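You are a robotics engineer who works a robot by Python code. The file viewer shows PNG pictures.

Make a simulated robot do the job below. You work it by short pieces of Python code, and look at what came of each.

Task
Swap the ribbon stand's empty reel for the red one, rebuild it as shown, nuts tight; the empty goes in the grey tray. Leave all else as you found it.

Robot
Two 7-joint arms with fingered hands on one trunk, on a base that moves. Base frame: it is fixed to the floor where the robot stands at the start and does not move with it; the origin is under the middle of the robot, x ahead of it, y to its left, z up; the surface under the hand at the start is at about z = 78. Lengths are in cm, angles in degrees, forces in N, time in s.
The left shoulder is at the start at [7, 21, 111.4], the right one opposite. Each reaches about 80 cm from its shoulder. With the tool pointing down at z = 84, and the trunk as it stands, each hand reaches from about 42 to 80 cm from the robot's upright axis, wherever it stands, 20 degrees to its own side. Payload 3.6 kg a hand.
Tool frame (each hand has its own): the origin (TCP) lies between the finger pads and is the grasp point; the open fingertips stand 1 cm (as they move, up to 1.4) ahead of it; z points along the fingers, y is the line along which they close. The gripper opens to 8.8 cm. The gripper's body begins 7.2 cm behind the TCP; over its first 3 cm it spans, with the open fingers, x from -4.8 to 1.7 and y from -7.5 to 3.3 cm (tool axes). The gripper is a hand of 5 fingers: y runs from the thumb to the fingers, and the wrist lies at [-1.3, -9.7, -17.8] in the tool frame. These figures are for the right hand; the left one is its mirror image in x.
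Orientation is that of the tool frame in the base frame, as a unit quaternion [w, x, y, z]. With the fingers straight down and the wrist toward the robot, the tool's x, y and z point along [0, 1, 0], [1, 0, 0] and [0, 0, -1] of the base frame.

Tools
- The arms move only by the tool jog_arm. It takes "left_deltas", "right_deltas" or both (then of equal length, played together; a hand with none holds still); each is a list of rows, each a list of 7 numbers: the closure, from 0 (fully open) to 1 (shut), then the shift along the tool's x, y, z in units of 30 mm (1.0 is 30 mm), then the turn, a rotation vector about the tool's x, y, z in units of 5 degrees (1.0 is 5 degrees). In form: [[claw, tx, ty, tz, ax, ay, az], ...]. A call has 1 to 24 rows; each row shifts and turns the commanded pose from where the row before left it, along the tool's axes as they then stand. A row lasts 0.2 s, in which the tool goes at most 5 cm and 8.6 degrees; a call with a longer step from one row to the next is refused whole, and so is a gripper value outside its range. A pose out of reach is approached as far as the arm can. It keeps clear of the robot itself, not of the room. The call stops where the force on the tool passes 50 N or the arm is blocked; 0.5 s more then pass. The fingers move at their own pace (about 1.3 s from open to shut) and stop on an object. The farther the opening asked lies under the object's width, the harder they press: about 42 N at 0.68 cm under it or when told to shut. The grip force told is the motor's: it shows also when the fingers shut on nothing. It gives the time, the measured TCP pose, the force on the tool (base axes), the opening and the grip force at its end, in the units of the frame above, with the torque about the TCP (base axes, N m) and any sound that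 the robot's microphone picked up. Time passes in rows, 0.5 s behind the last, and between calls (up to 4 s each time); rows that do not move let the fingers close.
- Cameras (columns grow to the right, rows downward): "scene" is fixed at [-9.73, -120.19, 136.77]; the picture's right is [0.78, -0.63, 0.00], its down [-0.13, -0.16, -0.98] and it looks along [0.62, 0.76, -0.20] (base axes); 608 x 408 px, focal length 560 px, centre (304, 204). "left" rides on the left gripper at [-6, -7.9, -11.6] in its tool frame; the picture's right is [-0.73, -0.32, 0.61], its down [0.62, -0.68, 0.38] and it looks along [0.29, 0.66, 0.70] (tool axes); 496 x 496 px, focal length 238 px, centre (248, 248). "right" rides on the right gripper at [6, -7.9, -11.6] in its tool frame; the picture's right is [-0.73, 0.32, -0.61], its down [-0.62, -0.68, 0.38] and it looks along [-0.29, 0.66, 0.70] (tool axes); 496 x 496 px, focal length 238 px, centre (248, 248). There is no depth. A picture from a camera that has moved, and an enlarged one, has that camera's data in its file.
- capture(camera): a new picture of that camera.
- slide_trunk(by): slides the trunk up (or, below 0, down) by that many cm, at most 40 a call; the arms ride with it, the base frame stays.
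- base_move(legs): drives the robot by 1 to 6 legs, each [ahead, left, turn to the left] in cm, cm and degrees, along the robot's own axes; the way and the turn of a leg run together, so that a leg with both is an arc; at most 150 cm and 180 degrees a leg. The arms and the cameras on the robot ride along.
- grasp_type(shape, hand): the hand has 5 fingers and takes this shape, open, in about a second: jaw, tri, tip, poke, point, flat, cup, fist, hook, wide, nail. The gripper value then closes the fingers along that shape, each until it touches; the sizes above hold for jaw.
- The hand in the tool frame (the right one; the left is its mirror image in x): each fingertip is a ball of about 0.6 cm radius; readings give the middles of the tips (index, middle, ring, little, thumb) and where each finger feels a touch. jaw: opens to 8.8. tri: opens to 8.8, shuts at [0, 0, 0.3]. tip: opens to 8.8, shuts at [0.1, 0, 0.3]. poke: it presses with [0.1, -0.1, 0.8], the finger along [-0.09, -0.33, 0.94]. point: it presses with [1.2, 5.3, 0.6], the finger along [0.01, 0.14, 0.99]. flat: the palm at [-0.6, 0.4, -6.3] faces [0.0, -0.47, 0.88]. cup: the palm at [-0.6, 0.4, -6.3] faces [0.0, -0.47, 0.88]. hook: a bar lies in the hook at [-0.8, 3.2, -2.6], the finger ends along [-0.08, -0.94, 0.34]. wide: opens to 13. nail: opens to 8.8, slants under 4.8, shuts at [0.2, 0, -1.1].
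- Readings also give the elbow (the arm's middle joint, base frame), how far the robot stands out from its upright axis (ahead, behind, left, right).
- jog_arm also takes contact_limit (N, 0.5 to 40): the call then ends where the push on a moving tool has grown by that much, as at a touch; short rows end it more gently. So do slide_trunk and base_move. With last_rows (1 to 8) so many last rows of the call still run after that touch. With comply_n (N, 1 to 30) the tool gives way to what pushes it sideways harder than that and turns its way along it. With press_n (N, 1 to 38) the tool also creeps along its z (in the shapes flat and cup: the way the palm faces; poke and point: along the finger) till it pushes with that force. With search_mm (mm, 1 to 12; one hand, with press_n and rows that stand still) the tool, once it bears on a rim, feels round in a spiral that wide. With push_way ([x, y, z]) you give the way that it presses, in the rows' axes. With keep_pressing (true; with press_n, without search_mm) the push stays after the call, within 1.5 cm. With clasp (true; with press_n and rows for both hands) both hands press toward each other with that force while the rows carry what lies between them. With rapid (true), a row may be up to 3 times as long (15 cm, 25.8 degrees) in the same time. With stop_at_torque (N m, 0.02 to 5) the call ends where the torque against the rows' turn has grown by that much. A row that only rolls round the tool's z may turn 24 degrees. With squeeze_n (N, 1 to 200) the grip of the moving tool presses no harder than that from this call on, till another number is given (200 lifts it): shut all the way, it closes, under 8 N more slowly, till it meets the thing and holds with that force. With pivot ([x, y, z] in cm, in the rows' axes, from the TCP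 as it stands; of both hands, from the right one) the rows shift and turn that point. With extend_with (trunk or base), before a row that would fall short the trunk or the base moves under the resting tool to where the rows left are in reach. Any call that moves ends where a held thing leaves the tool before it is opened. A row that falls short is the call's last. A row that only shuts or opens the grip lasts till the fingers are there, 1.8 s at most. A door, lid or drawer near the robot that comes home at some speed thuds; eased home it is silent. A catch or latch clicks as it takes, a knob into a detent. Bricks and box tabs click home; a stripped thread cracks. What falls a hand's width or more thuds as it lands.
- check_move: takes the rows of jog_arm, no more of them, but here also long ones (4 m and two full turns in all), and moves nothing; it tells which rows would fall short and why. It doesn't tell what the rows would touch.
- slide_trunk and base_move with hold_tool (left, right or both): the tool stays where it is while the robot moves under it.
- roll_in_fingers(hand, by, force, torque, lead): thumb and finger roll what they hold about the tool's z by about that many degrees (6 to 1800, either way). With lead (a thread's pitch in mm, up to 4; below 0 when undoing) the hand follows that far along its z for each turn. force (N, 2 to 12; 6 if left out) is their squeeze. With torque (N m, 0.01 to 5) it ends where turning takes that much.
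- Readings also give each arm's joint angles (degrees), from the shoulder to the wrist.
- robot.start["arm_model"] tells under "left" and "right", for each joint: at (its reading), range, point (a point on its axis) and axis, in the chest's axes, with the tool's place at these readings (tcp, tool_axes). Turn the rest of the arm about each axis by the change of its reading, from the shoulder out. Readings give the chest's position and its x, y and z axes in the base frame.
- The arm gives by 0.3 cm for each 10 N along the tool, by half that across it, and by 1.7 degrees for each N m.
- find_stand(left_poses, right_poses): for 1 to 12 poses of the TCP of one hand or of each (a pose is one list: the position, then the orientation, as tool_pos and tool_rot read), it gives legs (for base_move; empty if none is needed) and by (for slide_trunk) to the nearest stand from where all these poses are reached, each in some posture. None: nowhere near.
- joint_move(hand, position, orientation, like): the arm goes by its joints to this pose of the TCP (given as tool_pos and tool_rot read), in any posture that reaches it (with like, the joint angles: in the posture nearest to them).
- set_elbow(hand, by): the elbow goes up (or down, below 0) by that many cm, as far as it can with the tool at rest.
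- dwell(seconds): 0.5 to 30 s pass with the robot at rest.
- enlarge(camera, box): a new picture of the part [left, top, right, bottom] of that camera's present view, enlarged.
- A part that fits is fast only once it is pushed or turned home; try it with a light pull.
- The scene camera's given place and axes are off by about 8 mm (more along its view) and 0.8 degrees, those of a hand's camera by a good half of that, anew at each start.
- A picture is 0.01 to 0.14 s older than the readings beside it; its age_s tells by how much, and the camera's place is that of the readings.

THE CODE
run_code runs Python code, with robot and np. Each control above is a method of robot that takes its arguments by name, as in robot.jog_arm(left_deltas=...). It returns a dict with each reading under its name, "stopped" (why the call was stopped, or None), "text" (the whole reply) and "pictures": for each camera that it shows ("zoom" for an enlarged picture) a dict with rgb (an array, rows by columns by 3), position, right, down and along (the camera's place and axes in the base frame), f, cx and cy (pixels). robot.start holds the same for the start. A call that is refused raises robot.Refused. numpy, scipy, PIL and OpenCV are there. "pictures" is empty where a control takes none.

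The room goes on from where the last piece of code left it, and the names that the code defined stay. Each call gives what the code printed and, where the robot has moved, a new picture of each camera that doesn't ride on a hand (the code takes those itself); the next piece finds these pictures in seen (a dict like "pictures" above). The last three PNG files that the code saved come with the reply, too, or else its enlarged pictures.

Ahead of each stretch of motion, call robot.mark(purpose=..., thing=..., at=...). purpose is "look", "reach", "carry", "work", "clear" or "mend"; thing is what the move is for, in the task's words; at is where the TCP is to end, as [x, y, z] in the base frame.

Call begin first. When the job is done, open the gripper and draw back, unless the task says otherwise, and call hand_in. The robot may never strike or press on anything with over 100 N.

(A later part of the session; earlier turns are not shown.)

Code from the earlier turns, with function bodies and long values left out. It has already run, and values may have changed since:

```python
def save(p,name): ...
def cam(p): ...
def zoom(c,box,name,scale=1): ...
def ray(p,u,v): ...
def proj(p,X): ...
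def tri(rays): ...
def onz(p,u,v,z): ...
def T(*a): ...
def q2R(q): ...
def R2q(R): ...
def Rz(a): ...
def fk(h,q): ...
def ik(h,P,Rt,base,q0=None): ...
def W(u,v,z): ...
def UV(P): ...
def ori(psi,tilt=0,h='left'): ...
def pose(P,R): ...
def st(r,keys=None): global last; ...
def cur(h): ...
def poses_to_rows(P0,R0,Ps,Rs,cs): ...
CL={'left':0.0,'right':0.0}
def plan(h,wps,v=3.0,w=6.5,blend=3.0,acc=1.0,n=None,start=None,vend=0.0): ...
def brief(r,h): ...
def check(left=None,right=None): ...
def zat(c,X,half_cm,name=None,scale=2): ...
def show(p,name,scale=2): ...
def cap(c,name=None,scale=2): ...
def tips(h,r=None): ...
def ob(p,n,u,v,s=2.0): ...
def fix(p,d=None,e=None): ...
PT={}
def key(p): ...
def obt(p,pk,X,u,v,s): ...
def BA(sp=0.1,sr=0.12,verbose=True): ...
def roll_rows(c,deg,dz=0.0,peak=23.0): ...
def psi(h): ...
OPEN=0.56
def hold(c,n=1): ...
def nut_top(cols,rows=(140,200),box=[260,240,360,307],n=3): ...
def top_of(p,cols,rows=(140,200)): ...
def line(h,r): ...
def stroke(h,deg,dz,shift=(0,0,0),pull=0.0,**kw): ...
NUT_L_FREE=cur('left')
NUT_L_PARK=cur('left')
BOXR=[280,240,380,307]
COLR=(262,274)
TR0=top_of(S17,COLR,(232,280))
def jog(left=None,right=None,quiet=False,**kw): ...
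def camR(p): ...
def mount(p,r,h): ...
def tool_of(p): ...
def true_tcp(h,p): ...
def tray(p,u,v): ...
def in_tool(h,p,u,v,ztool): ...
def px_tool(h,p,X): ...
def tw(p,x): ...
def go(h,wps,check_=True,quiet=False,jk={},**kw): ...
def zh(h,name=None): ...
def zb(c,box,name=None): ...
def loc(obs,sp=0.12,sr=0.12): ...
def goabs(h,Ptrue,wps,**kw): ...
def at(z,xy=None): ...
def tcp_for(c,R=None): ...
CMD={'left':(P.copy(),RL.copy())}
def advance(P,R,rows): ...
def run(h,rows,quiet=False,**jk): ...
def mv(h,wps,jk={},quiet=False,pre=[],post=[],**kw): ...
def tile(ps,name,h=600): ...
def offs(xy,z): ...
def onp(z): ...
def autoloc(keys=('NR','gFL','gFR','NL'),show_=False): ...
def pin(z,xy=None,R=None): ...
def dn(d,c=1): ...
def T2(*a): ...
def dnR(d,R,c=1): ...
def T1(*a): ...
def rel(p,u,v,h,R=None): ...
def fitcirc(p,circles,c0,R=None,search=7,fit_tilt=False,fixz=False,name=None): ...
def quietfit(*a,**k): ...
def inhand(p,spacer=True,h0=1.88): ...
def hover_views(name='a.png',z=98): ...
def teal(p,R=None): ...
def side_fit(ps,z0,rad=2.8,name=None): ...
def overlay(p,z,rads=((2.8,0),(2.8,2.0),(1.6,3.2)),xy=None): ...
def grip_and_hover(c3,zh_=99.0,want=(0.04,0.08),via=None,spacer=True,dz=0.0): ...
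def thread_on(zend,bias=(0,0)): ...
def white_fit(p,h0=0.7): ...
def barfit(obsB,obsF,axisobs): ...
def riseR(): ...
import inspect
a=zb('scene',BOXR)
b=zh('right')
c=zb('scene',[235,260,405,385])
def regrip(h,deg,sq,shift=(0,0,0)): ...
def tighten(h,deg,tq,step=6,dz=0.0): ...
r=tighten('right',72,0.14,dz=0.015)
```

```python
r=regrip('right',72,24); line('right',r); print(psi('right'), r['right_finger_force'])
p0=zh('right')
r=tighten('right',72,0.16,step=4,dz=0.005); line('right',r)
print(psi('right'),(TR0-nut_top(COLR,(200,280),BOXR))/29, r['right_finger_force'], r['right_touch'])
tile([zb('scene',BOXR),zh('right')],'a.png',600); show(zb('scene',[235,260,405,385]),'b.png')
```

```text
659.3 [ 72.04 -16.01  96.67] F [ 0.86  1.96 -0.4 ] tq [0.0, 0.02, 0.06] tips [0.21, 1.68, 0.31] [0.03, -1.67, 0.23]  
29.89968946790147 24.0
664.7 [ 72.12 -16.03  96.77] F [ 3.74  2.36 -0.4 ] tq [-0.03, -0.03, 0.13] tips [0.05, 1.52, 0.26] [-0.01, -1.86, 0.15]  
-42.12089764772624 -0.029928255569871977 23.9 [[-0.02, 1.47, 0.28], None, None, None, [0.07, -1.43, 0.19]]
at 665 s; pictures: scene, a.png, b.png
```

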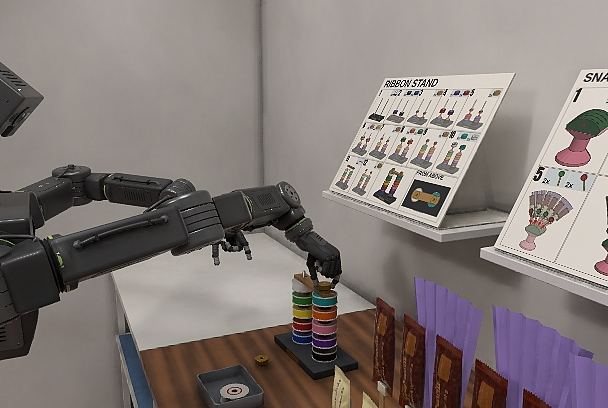

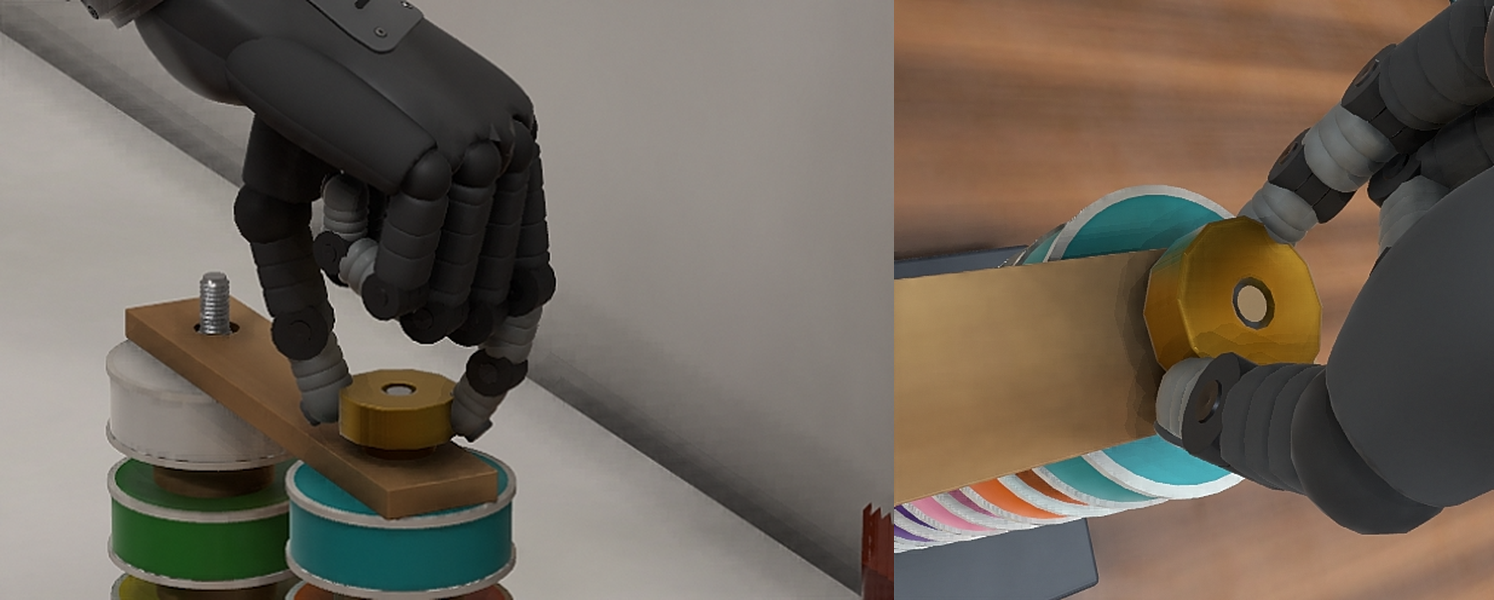

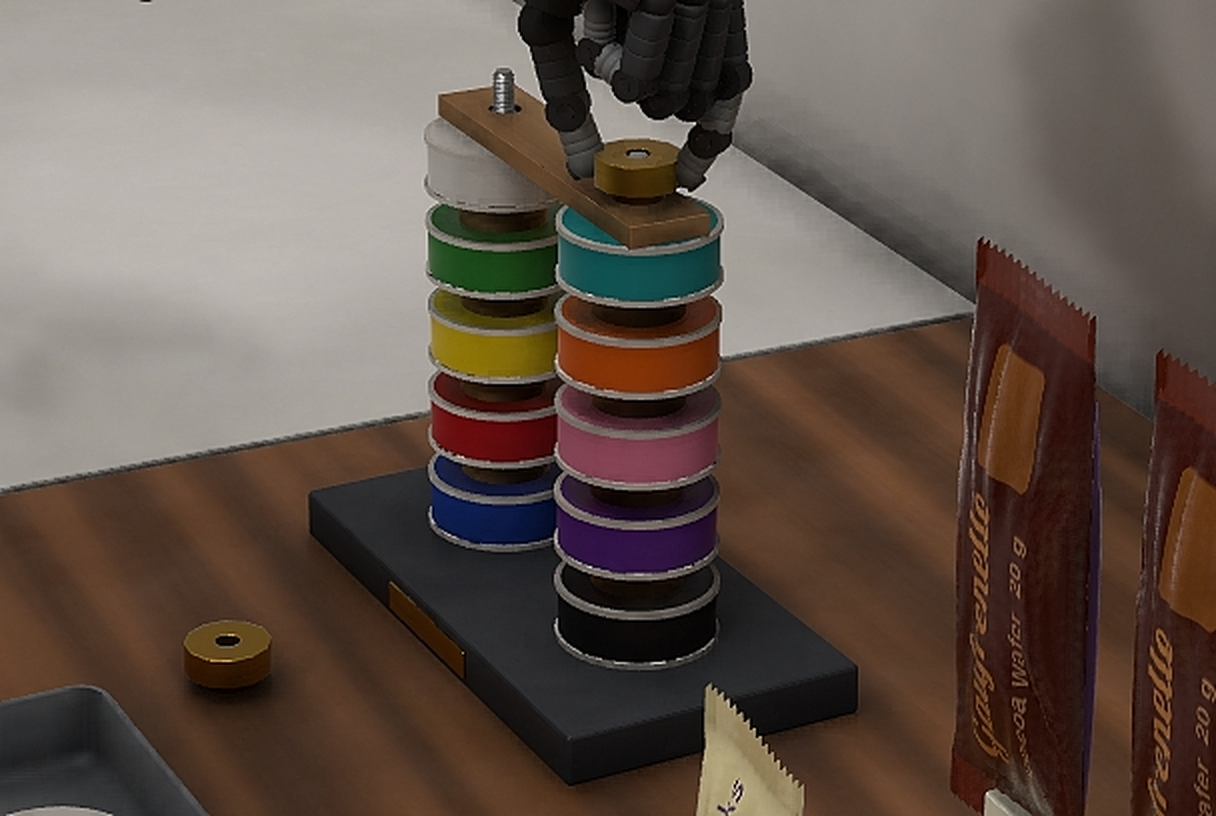

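```python
r=regrip('right',60,24); line('right',r); print(psi('right'), r['right_finger_force'])
r=tighten('right',60,0.2,step=3,dz=0.0); line('right',r)
print(psi('right'),(TR0-nut_top(COLR,(200,280),BOXR))/29, r['right_finger_force'], r['right_touch'])
print(r['text'][-900:])
tile([zb('scene',BOXR),zh('right')],'a.png',600); show(zb('scene',[235,260,405,385]),'b.png')
```

```text
669.4 [ 71.95 -16.23  96.71] F [ 0.99 -0.27  0.1 ] tq [-0.01, -0.03, -0.07] tips [-0.03, 1.77, 0.39] [0.13, -1.66, 0.24]  
17.610047667772637 24.3
STOPPED: stopped in row 9 (right hand): the torque grew by the amount asked; the commanded pose is now the measured one
672.1 [ 71.93 -16.1   96.7 ] F [2.09 1.13 0.1 ] tq [0.04, -0.05, 0.2] tips [0.09, 1.73, 0.34] [-0.19, -1.61, 0.17]  stopped in row 9 (right hand): the torque grew by the amount asked; the commanded pose is now the measured one
-4.911688901647492 -0.026327666629364213 24.2 [[-0.01, 1.5, 0.23], None, None, None, [-0.15, -1.34, 0.15]]
_rot: [-0.001, 0.813, 0.583, 0.002]
right_wrist_force: [2.3, 0.6, 0.1]
right_ft_torque: [0.04, -0.05, 0.2]
right_grip_width: 1.85
right_finger_force: 24.2
right_shape: tip
right_fingertips: [[0.09, 1.73, 0.34], [-0.75, -0.18, -4.95], [-2.08, -0.32, -5.52], [-3.09, -0.57, -5.95], [-0.19, -1.61, 0.17]]
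right_touch: [[-0.01, 1.5, 0.23], -, -, -, [-0.15, -1.34, 0.15]]
right_joint angles: [102.8, 8.8, -108.4, 60.6, -104.2, 62.4, -115.5]
right_elbow: [30.87, -45.3, 117.28]
right joints allow a turn about the tool's z of: [40.0, -40.0]
trunk travel left (down, up): [-65.3, 28.7]
robot x, y, heading: [-0.06, -14.37, -13.4]
stands out: [72.6, 26.7, 54.7, 30.4]
chest position: [0.31, -14.38, 111.69]
chest axes: [[0.9726, -0.2325, -0.0039], [0.2325, 0.9726, -0.0012], [0.0041, 0.0002, 1.0]]
stopped in row 9 (right hand): the torque grew by the amount asked; the commanded pose is now the measured one
at 672 s; pictures: scene, a.png, b.png
```

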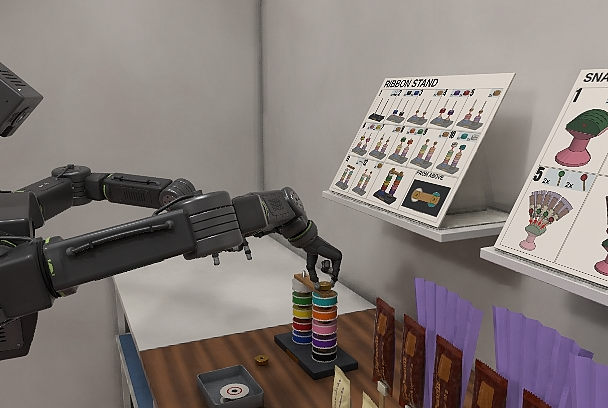

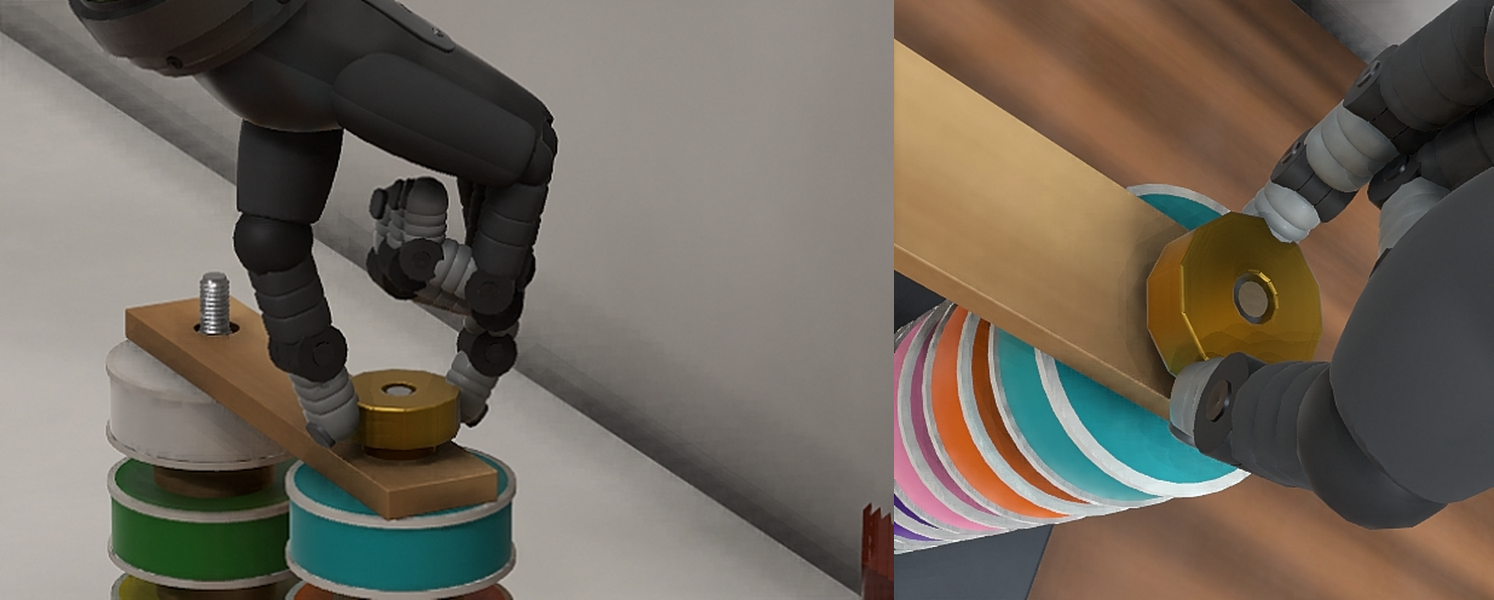

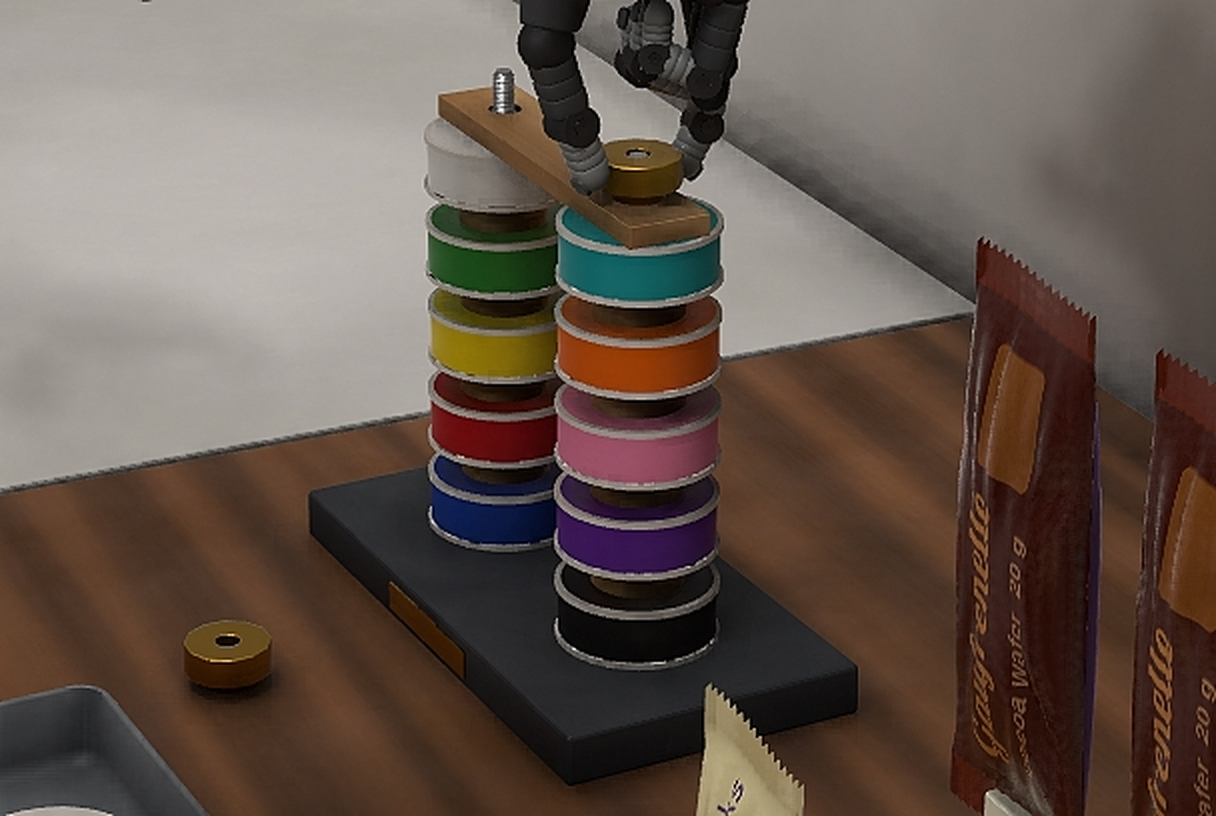

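```python
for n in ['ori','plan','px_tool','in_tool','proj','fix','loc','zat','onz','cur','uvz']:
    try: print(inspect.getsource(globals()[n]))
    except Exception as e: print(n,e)
camR=np.array([6,-7.9,-11.6]); ax=np.array([[-0.73,0.32,-0.61],[-0.62,-0.68,0.38],[-0.29,0.66,0.70]])
for P,ps,tl in [((50,-30,101),0,30),((52,-28,99),5,35),((52,-28,99),15,35),((54,-28,98),10,40),((50,-26,99),10,40)]:
    R=ori(ps,tl); Pw=W(*P); C=Pw+R@camR; d=ax@(R.T@(W(71.9,-6.02,96.86)-C))
    dd=UV(W(71.9,-6.02,96.86)-C)
    print(P,ps,tl,'cam',UV(C),'px',np.round(248+238*d[:2]/d[2]),'az',np.degrees(np.arctan2(dd[1],dd[0])).round(),'el',np.degrees(np.arctan2(dd[2],np.hypot(dd[0],dd[1]))).round(),'wrist',UV(Pw+R@np.array([-1.3,-9.7,-17.8])))
show(cap('left'),'a.png'); show(cap('right'),'b.png')
```

```text
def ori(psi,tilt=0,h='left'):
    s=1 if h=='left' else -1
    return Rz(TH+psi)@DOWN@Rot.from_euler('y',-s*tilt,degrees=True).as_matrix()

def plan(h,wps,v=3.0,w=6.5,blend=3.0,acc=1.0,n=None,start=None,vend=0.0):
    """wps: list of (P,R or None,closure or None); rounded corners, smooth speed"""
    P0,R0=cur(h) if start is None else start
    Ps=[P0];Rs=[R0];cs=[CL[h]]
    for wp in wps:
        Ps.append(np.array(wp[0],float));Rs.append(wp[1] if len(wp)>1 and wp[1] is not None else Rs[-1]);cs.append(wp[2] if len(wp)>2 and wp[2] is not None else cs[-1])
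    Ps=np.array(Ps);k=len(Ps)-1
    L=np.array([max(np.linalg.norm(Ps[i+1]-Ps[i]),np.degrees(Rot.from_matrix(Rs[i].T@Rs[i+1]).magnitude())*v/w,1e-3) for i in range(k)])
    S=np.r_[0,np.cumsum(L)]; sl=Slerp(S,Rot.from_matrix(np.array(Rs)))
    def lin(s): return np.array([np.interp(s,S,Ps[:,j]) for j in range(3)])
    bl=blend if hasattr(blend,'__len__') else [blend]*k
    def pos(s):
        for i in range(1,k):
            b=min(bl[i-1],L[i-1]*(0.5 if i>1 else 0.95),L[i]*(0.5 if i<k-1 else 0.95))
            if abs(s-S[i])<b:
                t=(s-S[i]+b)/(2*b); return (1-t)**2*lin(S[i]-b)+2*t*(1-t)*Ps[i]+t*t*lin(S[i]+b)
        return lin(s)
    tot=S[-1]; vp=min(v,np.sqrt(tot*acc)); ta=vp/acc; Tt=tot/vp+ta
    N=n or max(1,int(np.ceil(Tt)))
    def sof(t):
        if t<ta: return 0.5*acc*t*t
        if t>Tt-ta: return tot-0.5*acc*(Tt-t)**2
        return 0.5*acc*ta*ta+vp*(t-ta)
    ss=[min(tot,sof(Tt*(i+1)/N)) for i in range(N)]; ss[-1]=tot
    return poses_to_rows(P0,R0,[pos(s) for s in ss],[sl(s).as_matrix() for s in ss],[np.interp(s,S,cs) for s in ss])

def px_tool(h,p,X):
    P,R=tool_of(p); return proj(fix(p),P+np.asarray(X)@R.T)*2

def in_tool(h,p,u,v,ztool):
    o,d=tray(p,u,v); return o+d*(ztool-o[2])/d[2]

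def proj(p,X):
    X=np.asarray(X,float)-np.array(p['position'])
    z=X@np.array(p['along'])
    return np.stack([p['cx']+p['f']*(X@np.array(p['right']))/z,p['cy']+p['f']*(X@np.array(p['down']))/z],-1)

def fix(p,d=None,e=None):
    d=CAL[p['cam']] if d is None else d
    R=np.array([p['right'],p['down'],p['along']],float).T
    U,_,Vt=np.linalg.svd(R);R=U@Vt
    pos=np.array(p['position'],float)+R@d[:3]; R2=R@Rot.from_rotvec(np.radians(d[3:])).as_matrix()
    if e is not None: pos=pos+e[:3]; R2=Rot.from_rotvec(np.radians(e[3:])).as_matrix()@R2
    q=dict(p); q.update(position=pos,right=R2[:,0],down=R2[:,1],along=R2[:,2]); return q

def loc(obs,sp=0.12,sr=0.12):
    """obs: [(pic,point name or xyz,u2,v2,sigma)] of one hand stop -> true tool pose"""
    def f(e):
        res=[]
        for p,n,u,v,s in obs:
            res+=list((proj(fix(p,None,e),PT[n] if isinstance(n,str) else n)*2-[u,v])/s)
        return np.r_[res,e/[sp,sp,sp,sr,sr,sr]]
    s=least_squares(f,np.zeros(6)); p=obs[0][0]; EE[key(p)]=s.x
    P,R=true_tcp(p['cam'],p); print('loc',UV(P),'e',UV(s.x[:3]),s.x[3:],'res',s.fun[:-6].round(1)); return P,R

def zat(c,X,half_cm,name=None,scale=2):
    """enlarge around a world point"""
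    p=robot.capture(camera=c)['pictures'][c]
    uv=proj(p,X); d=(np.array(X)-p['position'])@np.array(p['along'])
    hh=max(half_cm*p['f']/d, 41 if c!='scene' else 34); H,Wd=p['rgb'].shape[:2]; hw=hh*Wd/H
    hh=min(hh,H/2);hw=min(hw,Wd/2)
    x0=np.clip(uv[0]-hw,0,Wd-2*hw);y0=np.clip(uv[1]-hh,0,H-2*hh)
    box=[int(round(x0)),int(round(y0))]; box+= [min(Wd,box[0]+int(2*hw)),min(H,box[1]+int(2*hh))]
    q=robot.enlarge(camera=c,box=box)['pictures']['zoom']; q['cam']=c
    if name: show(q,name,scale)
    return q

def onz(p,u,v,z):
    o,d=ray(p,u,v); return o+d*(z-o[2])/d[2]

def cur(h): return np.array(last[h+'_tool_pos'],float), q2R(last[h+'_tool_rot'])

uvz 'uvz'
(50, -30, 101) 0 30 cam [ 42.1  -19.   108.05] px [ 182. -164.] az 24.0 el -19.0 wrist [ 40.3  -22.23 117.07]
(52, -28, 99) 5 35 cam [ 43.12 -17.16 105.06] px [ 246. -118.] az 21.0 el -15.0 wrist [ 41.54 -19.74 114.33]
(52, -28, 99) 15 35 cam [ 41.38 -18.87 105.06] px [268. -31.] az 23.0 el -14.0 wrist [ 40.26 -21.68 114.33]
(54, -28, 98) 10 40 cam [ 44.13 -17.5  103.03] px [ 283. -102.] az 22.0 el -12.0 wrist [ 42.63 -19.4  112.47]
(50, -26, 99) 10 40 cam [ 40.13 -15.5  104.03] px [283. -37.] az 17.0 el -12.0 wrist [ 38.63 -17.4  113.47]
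at 672 s; pictures: a.png, b.png
```

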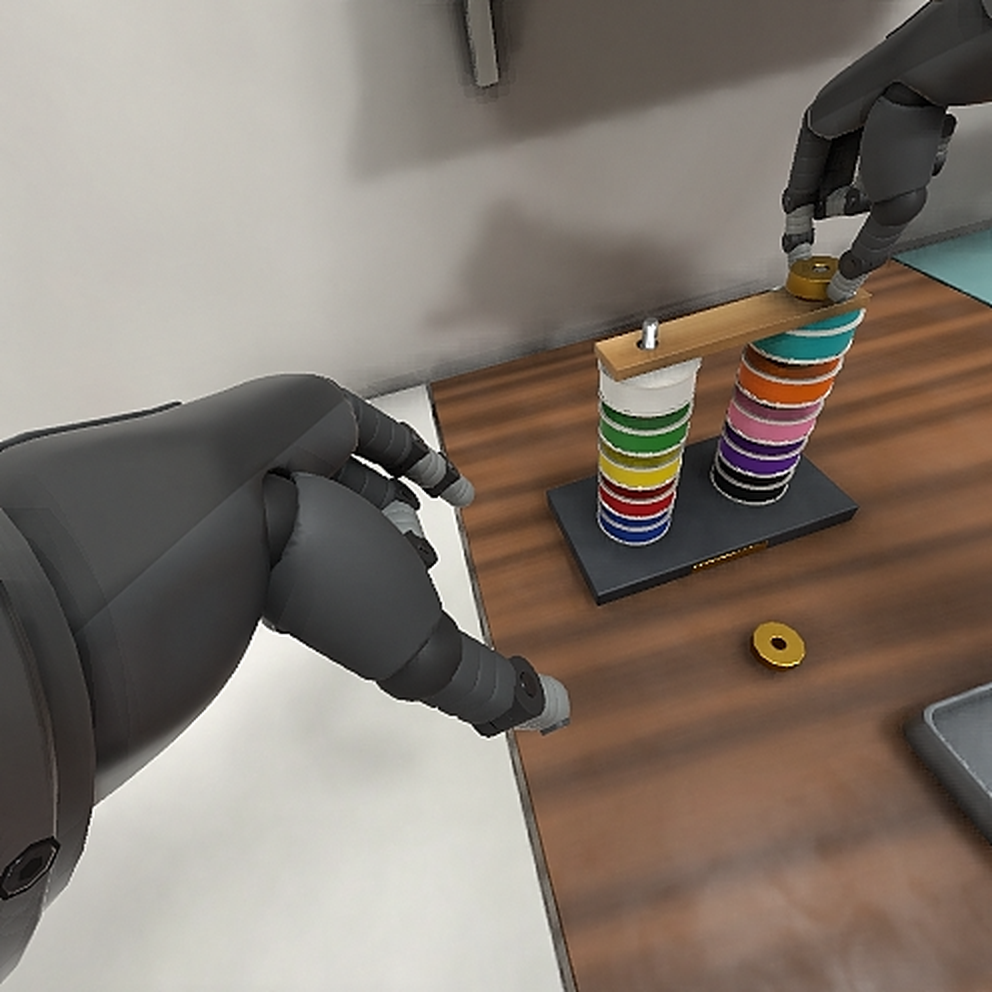

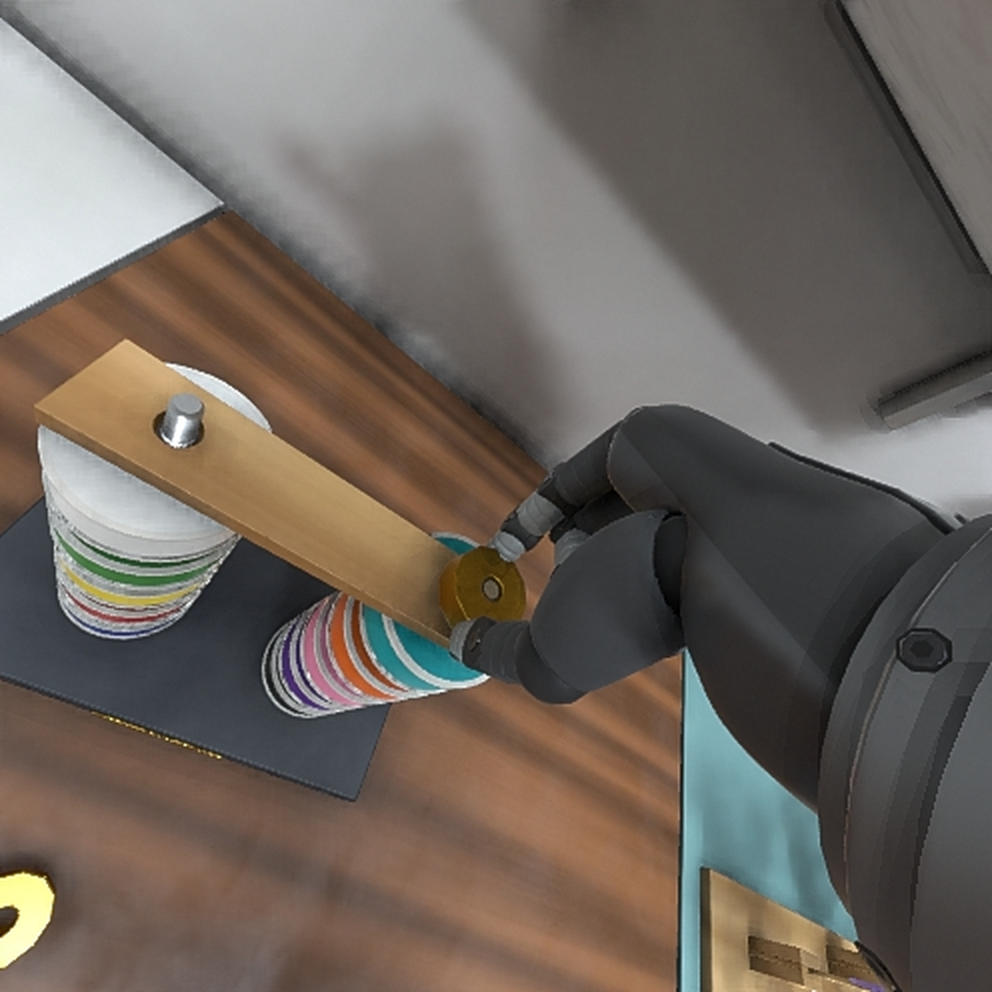

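```python
for P,ps,tl in [((50,-30,101),0,30),((50,-28,101),0,30),((52,-28,101),0,25),((50,-27,100),5,30),((50,-28,100),0,15),((54,-27,101),0,20),((50,-30,101),-10,30)]:
    R=ori(ps,tl,'right'); Pw=W(*P); C=Pw+R@camR; d=ax@(R.T@(W(71.9,-6.02,96.86)-C))
    dd=UV(W(71.9,-6.02,96.86)-C)
    print(P,ps,tl,'cam',UV(C),'px',np.round(248+238*d[:2]/d[2]),'az',np.degrees(np.arctan2(dd[1],dd[0])).round(),'el',np.degrees(np.arctan2(dd[2],np.hypot(dd[0],dd[1]))).round(),'wrist',UV(Pw+R@np.array([-1.3,-9.7,-17.8])))
print(CL, CMD['left'], cur('left'))
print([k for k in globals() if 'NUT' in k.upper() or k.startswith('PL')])
```

```text
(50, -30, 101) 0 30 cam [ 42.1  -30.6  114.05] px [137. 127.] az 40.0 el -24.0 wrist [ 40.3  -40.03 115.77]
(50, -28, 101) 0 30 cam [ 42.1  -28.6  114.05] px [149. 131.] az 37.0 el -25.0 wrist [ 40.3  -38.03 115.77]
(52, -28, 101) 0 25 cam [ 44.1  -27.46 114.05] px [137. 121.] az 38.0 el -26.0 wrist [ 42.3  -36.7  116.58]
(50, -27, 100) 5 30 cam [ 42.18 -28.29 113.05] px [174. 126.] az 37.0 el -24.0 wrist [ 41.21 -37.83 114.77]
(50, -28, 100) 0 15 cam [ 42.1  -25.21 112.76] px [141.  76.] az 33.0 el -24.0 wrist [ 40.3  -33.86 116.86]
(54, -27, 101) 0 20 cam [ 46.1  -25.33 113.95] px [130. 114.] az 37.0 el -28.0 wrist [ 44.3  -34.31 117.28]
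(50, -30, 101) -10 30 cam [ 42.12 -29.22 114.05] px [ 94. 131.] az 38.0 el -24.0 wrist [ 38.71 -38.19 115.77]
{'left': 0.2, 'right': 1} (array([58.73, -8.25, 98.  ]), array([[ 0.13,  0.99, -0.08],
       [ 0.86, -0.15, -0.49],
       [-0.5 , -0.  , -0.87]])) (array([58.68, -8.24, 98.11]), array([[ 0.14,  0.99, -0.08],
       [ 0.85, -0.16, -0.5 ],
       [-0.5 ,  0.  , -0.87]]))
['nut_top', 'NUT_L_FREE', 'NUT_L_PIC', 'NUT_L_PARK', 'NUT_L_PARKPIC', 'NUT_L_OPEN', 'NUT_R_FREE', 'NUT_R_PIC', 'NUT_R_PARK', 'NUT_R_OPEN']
at 672 s; pictures: none, as the robot has not moved
```

```python
CMD['right']=cur('right'); CL['right']=0.5
Pr,Rr=CMD['right']
rr=hold(0.5)+plan('right',[(Pr+[0,0,4.2],Rr,0.45),(W(48,-30,101),ori(-5,10,'right'),0.3)],v=3.0,acc=0.9,blend=2.5,start=CMD['right'])
ll=plan('left',[(W(59.3,-9.0,88.5),ori(0,3),0.45),(W(59.35,-10.35,83.0),ori(0,0),0.48)],v=3.0,acc=0.8,blend=3,start=CMD['left'])
print(len(rr),len(ll))
n0=6; ll=hold(0.2,n0)+ll
N=max(len(ll),len(rr)); rr+=hold(rr[-1][0],N-len(rr)); ll+=hold(ll[-1][0],N-len(ll))
t=robot.check_move(left_deltas=ll,right_deltas=rr)['text']; print(N,t)
assert t.startswith('every')
robot.mark(purpose='clear',thing='right nut',at=[float(x) for x in W(48,-30,101)])
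r=jog(left=ll[:n0+1],right=rr[:n0+1],quiet=True) if False else None
robot.mark(purpose='reach',thing='left nut',at=[float(x) for x in W(59.35,-10.35,83.0)])
r=jog(left=ll,right=rr,quiet=True)
CMD['left']=advance(*CMD['left'],ll); CMD['right']=advance(*CMD['right'],rr)
line('left',r); line('right',r); print(UV(CMD['left'][0]),psi('left'))
pl=zat('left',W(59.3,-10.45,79.7),4); ps=zb('scene',[235,300,335,367]); 
tile([ps,pl],'a.png',700); show(pl,'b.png'); show(cap('right'),'c.png')
print(UV(NUT_L_PARK[0]) if isinstance(NUT_L_PARK,tuple) else NUT_L_PARK)
```

```text
15 12
18 every row is in reach
left fingertips at the last pose, as now bent (base frame): [[58.9, -25.2, 82.7], [54.8, -23.5, 87.1], [54.9, -22.0, 87.7], [55.0, -21.1, 88.3], [50.9, -23.2, 82.8]]
right fingertips at the last pose, as now bent (base frame): [[41.1, -40.8, 100.6], [38.8, -41.7, 105.6], [38.2, -43.1, 106.0], [37.7, -44.0, 106.2], [38.0, -39.9, 100.7]]
678.0 [ 59.29 -10.43  83.05] F [-0.29 -0.07 -0.5 ] tq [0.04, -0.03, -0.01] tips [0.0, 2.87, 0.3] [-0.04, -2.94, 0.3]  
678.0 [ 48.14 -29.76 101.07] F [0.32 0.39 1.  ] tq [0.0, -0.01, -0.04] tips [0.01, 3.59, 0.35] [0.01, -3.71, 0.23]  
[ 59.35 -10.35  83.  ] -0.007884899289496865
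[ 59.65 -10.06  79.32]
at 678 s; pictures: scene, a.png, b.png, c.png
```

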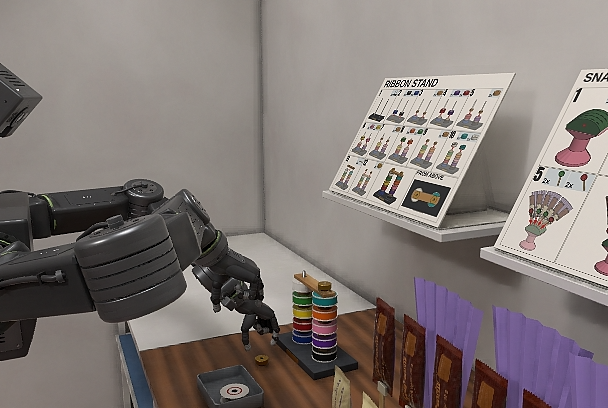

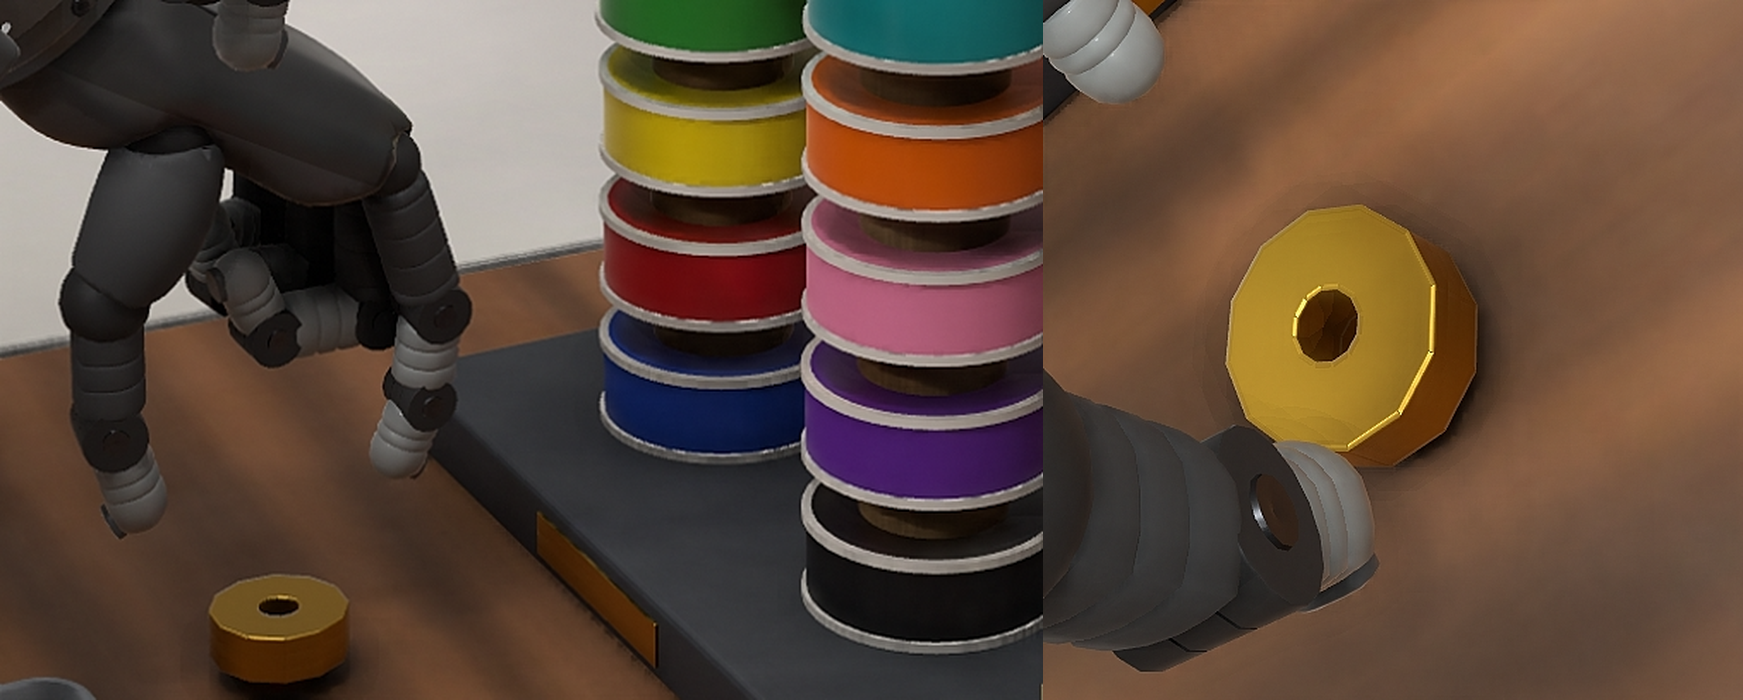

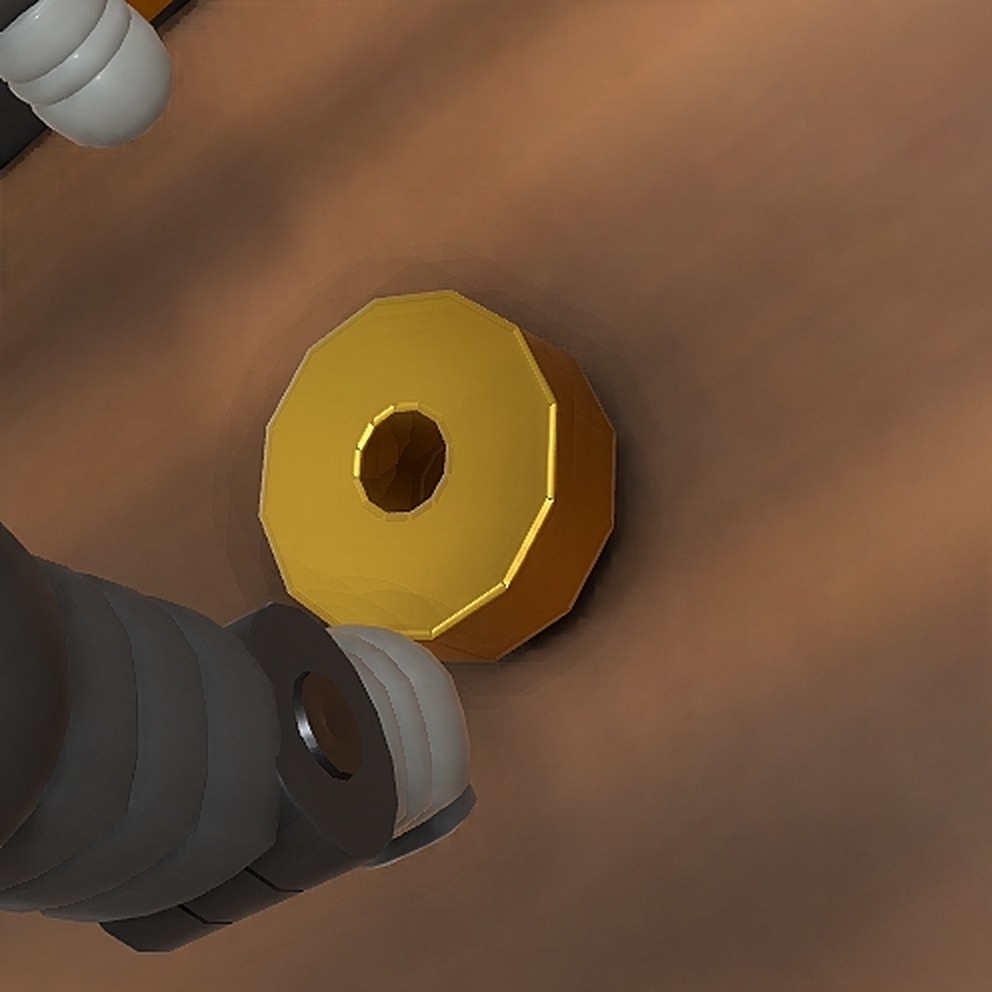

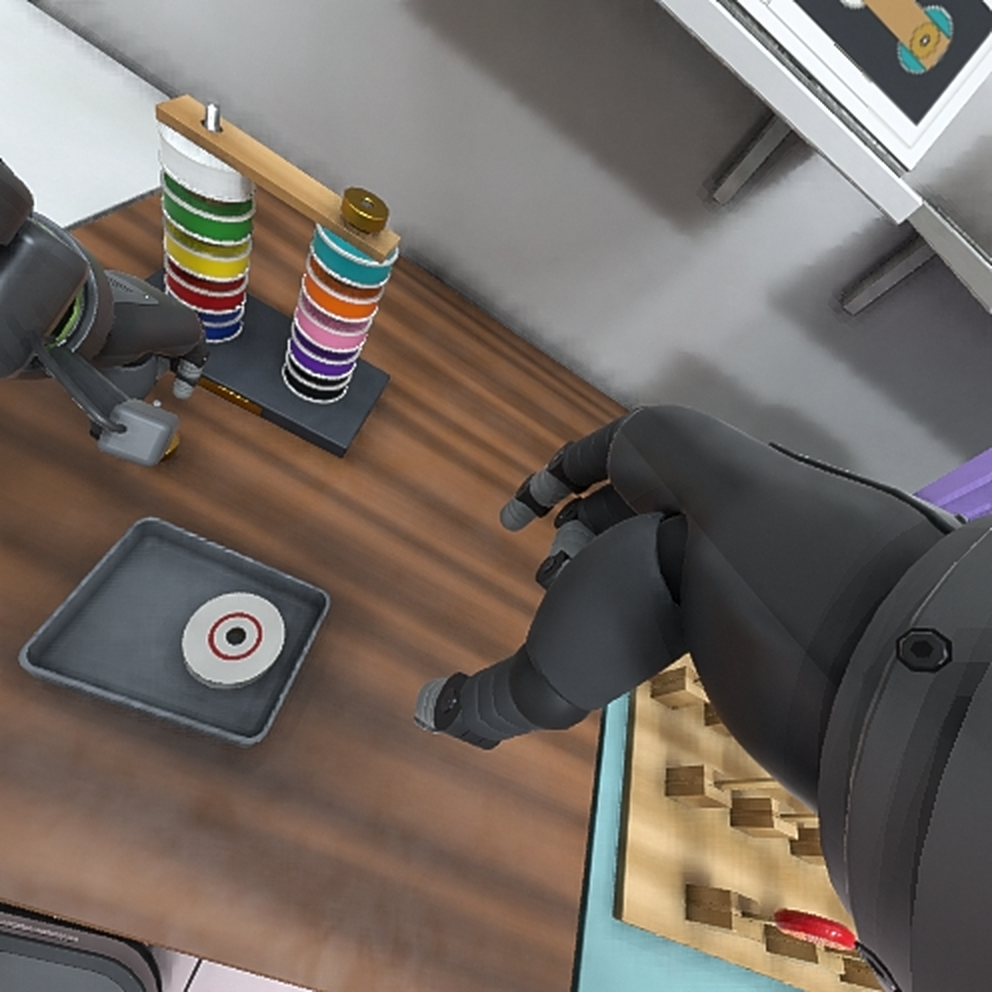

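```python
vs=[(449,290),(517,328),(556,403),(553,500),(508,586),(433,638),(260,514),(268,425),(310,346),(375,299)]
for zt in (3.25,3.35,3.45):
    c=in_tool('left',pl,403,461,zt); V=np.array([in_tool('left',pl,u,v,zt) for u,v in vs])
    print(zt,c,np.linalg.norm(V-c,axis=1).mean().round(3),np.degrees(np.arctan2((V-c)[:,1],(V-c)[:,0])).round())
print(UV(onz(fix(ps),278*1216/1043,606*816/700,79.72)))
print(UV(tri([(fix(ps),278*1216/1043,606*816/700),(fix(pl),403,461)])) if True else '')
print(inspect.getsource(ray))
```

```text
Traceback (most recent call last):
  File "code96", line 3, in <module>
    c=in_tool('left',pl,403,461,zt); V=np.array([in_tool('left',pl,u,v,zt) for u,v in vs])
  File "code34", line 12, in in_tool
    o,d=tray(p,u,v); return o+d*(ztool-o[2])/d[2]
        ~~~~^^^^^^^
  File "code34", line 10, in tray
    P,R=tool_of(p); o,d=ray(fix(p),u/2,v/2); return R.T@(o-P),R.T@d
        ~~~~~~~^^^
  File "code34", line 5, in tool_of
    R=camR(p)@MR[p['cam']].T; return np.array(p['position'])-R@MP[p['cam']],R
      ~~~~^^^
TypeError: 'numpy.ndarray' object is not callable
at 678 s; pictures: none, as the robot has not moved
```

```python
import linecache
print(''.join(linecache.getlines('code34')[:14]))
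def camR(p):
    R=np.array([p['right'],p['down'],p['along']],float).T; U,_,Vt=np.linalg.svd(R); return U@Vt
for zt in (3.25,3.35,3.45):
    c_=in_tool('left',pl,403,461,zt); V_=np.array([in_tool('left',pl,u,v,zt) for u,v in vs])
    print(zt,c_,np.linalg.norm(V_-c_,axis=1).mean().round(3),np.degrees(np.arctan2((V_-c_)[:,1],(V_-c_)[:,0])).round())
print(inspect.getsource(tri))
print(UV(onz(fix(ps),278*608/1043,606*408/700,79.72)))
```

```text
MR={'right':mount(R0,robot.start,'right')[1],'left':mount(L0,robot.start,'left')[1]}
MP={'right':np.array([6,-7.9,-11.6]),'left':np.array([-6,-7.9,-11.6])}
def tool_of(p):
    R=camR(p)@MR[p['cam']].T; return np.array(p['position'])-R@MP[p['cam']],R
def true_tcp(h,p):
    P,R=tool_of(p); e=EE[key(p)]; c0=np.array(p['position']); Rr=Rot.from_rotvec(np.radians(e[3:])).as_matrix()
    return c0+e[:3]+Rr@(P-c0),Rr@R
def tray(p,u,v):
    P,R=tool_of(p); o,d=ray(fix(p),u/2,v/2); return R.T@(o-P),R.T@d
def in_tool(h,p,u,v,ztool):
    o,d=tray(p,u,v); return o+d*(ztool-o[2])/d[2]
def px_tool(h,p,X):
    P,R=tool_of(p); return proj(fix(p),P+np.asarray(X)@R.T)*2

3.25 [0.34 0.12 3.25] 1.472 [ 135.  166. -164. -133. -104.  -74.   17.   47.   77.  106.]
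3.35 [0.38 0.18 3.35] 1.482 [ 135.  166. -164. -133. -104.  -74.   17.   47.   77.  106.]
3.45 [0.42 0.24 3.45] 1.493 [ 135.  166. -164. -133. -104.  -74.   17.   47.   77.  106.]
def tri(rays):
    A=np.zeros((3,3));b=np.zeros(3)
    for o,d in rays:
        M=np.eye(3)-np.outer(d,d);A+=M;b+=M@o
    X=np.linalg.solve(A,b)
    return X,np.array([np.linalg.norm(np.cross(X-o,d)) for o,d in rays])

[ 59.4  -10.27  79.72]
at 678 s; pictures: none, as the robot has not moved
```

```python
P0_,R0_=CMD['left']
Pg=P0_+R0_@np.array([0.40,0.28,3.6])
robot.mark(purpose='reach',thing='left nut',at=[float(x) for x in Pg])
r=mv('left',[(P0_+R0_@np.array([0.40,0.28,1.5]),None,0.52),(Pg,None,0.56)],v=1.2,acc=0.5,blend=1,post=hold(0.56)+hold(1)+hold(1),jk=dict(squeeze_n=8),quiet=True)
line('left',r); print(r['left_touch'] if 'left_touch' in r else None, r['left_finger_force'])
pg=zh('left','b.png'); tile([zb('scene',[235,300,335,367]),pg],'a.png',700)
```

```text
cmd [59.63 -9.95 79.4 ] read-cmd [-0.3  -0.09  0.07]
681.2 [ 59.33 -10.04  79.47] F [-0.29  0.34 -0.5 ] tq [0.01, -0.01, -0.01] tips [-0.14, 1.78, 0.23] [0.01, -1.87, 0.3]  
[[-0.1, 1.25, 0.26], None, None, None, [-0.02, -1.51, 0.29]] 8.0
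at 681 s; pictures: scene, b.png, a.png
```

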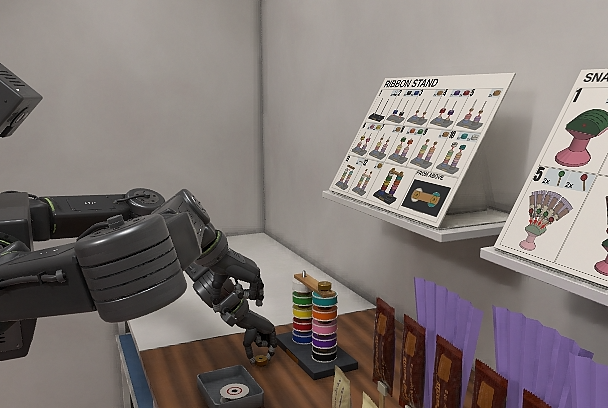

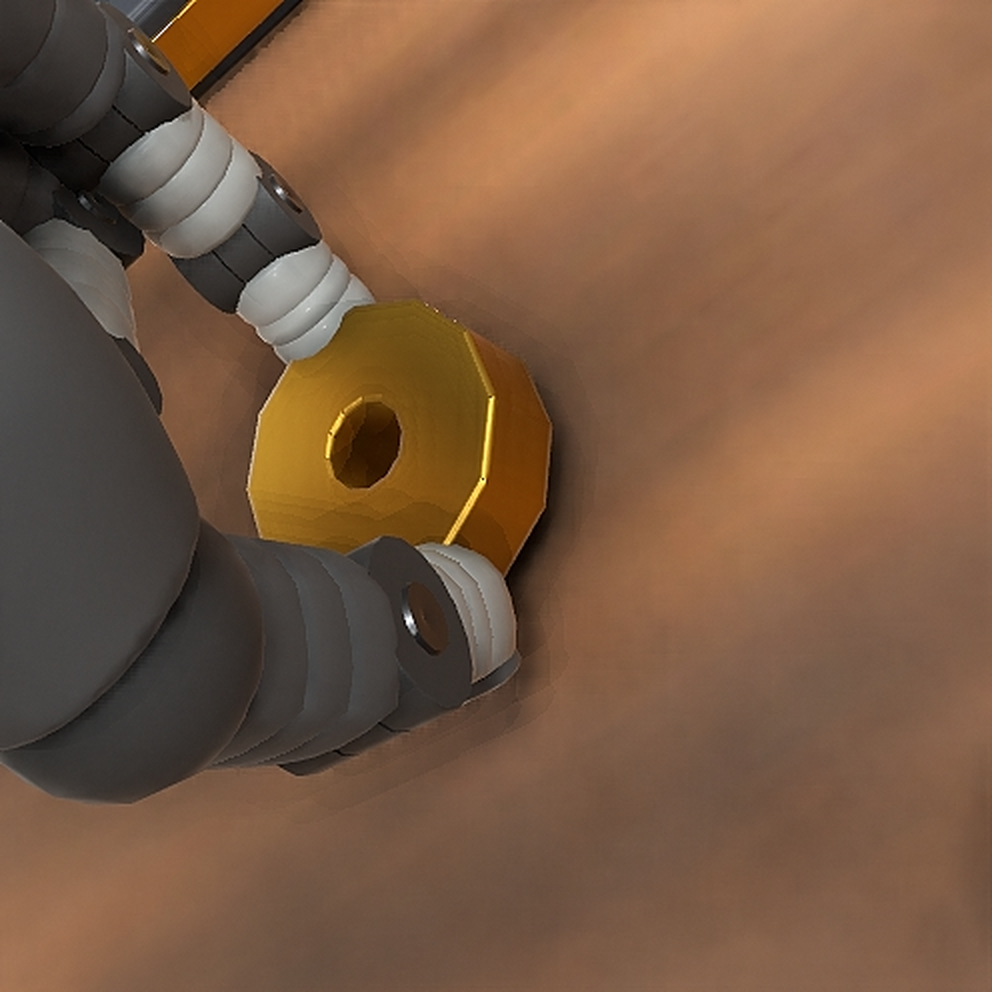

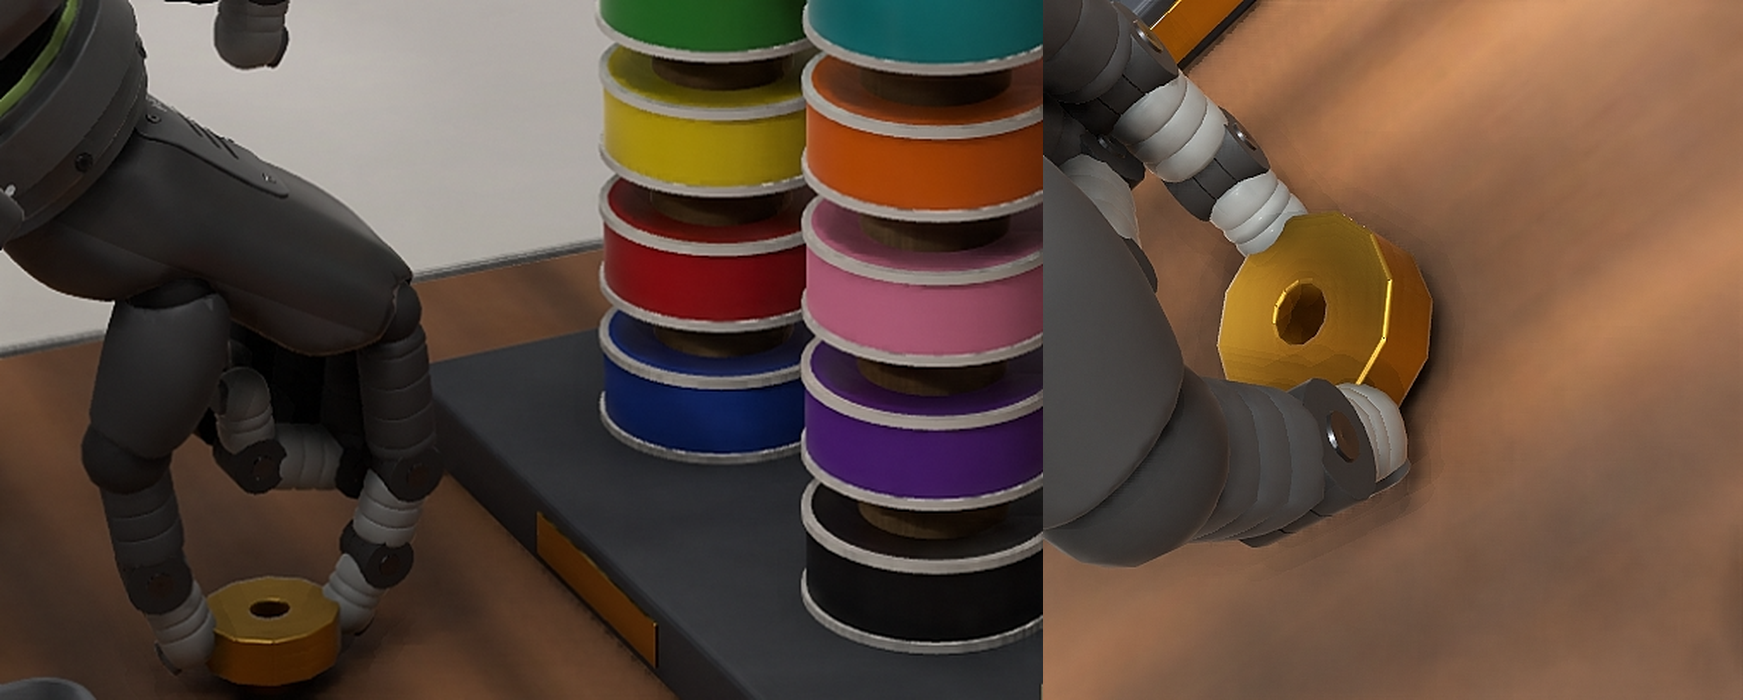

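```python
print(in_tool('left',pg,364,441,-0.2), in_tool('left',pg,349,443,-0.2), UV(NUT_L_FREE[0]) if isinstance(NUT_L_FREE,tuple) else NUT_L_FREE)
R40=ori(40,0); off=in_tool('left',pg,364,441,-0.2); off[2]=0
Pt=W(71.98,-5.90,98.6)-R40@off
robot.mark(purpose='carry',thing='left nut',at=[float(x) for x in Pt])
CL['left']=1
Pg=CMD['left'][0]
r=mv('left',[(Pg+[0,0,4],None,1),(W(62,-8.5,100.5),ori(24,0),1),(Pt+[0,0,1.6],R40,1),(Pt,R40,1)],v=2.8,acc=0.7,blend=[2,5,1.5,1],post=hold(1),quiet=True)
line('left',r); print(r.get('left_touch'),r['left_finger_force'],psi('left'))
pS=zb('scene',[260,240,360,307],'a.png'); pL=zh('left','b.png'); pR=zat('right',PT['NL']+[0,0,0.5],3,'c.png')
```

```text
[-0.14 -0.16 -0.2 ] [ 0.02 -0.06 -0.2 ] [72.17 -6.11 97.33]
   cmd [72.01 -5.69 98.6 ] read-cmd [-0.19 -0.13  0.08]
685.6 [71.82 -5.82 98.68] F [ 0.66  0.26 -0.7 ] tq [0.0, 0.02, 0.02] tips [-0.03, 1.75, 0.34] [-0.23, -1.97, 0.26]  
[[-0.05, 1.42, 0.26], None, None, None, [-0.02, -1.4, 0.31]] 8.2 39.789027576998805
at 686 s; pictures: scene, a.png, b.png, c.png
```

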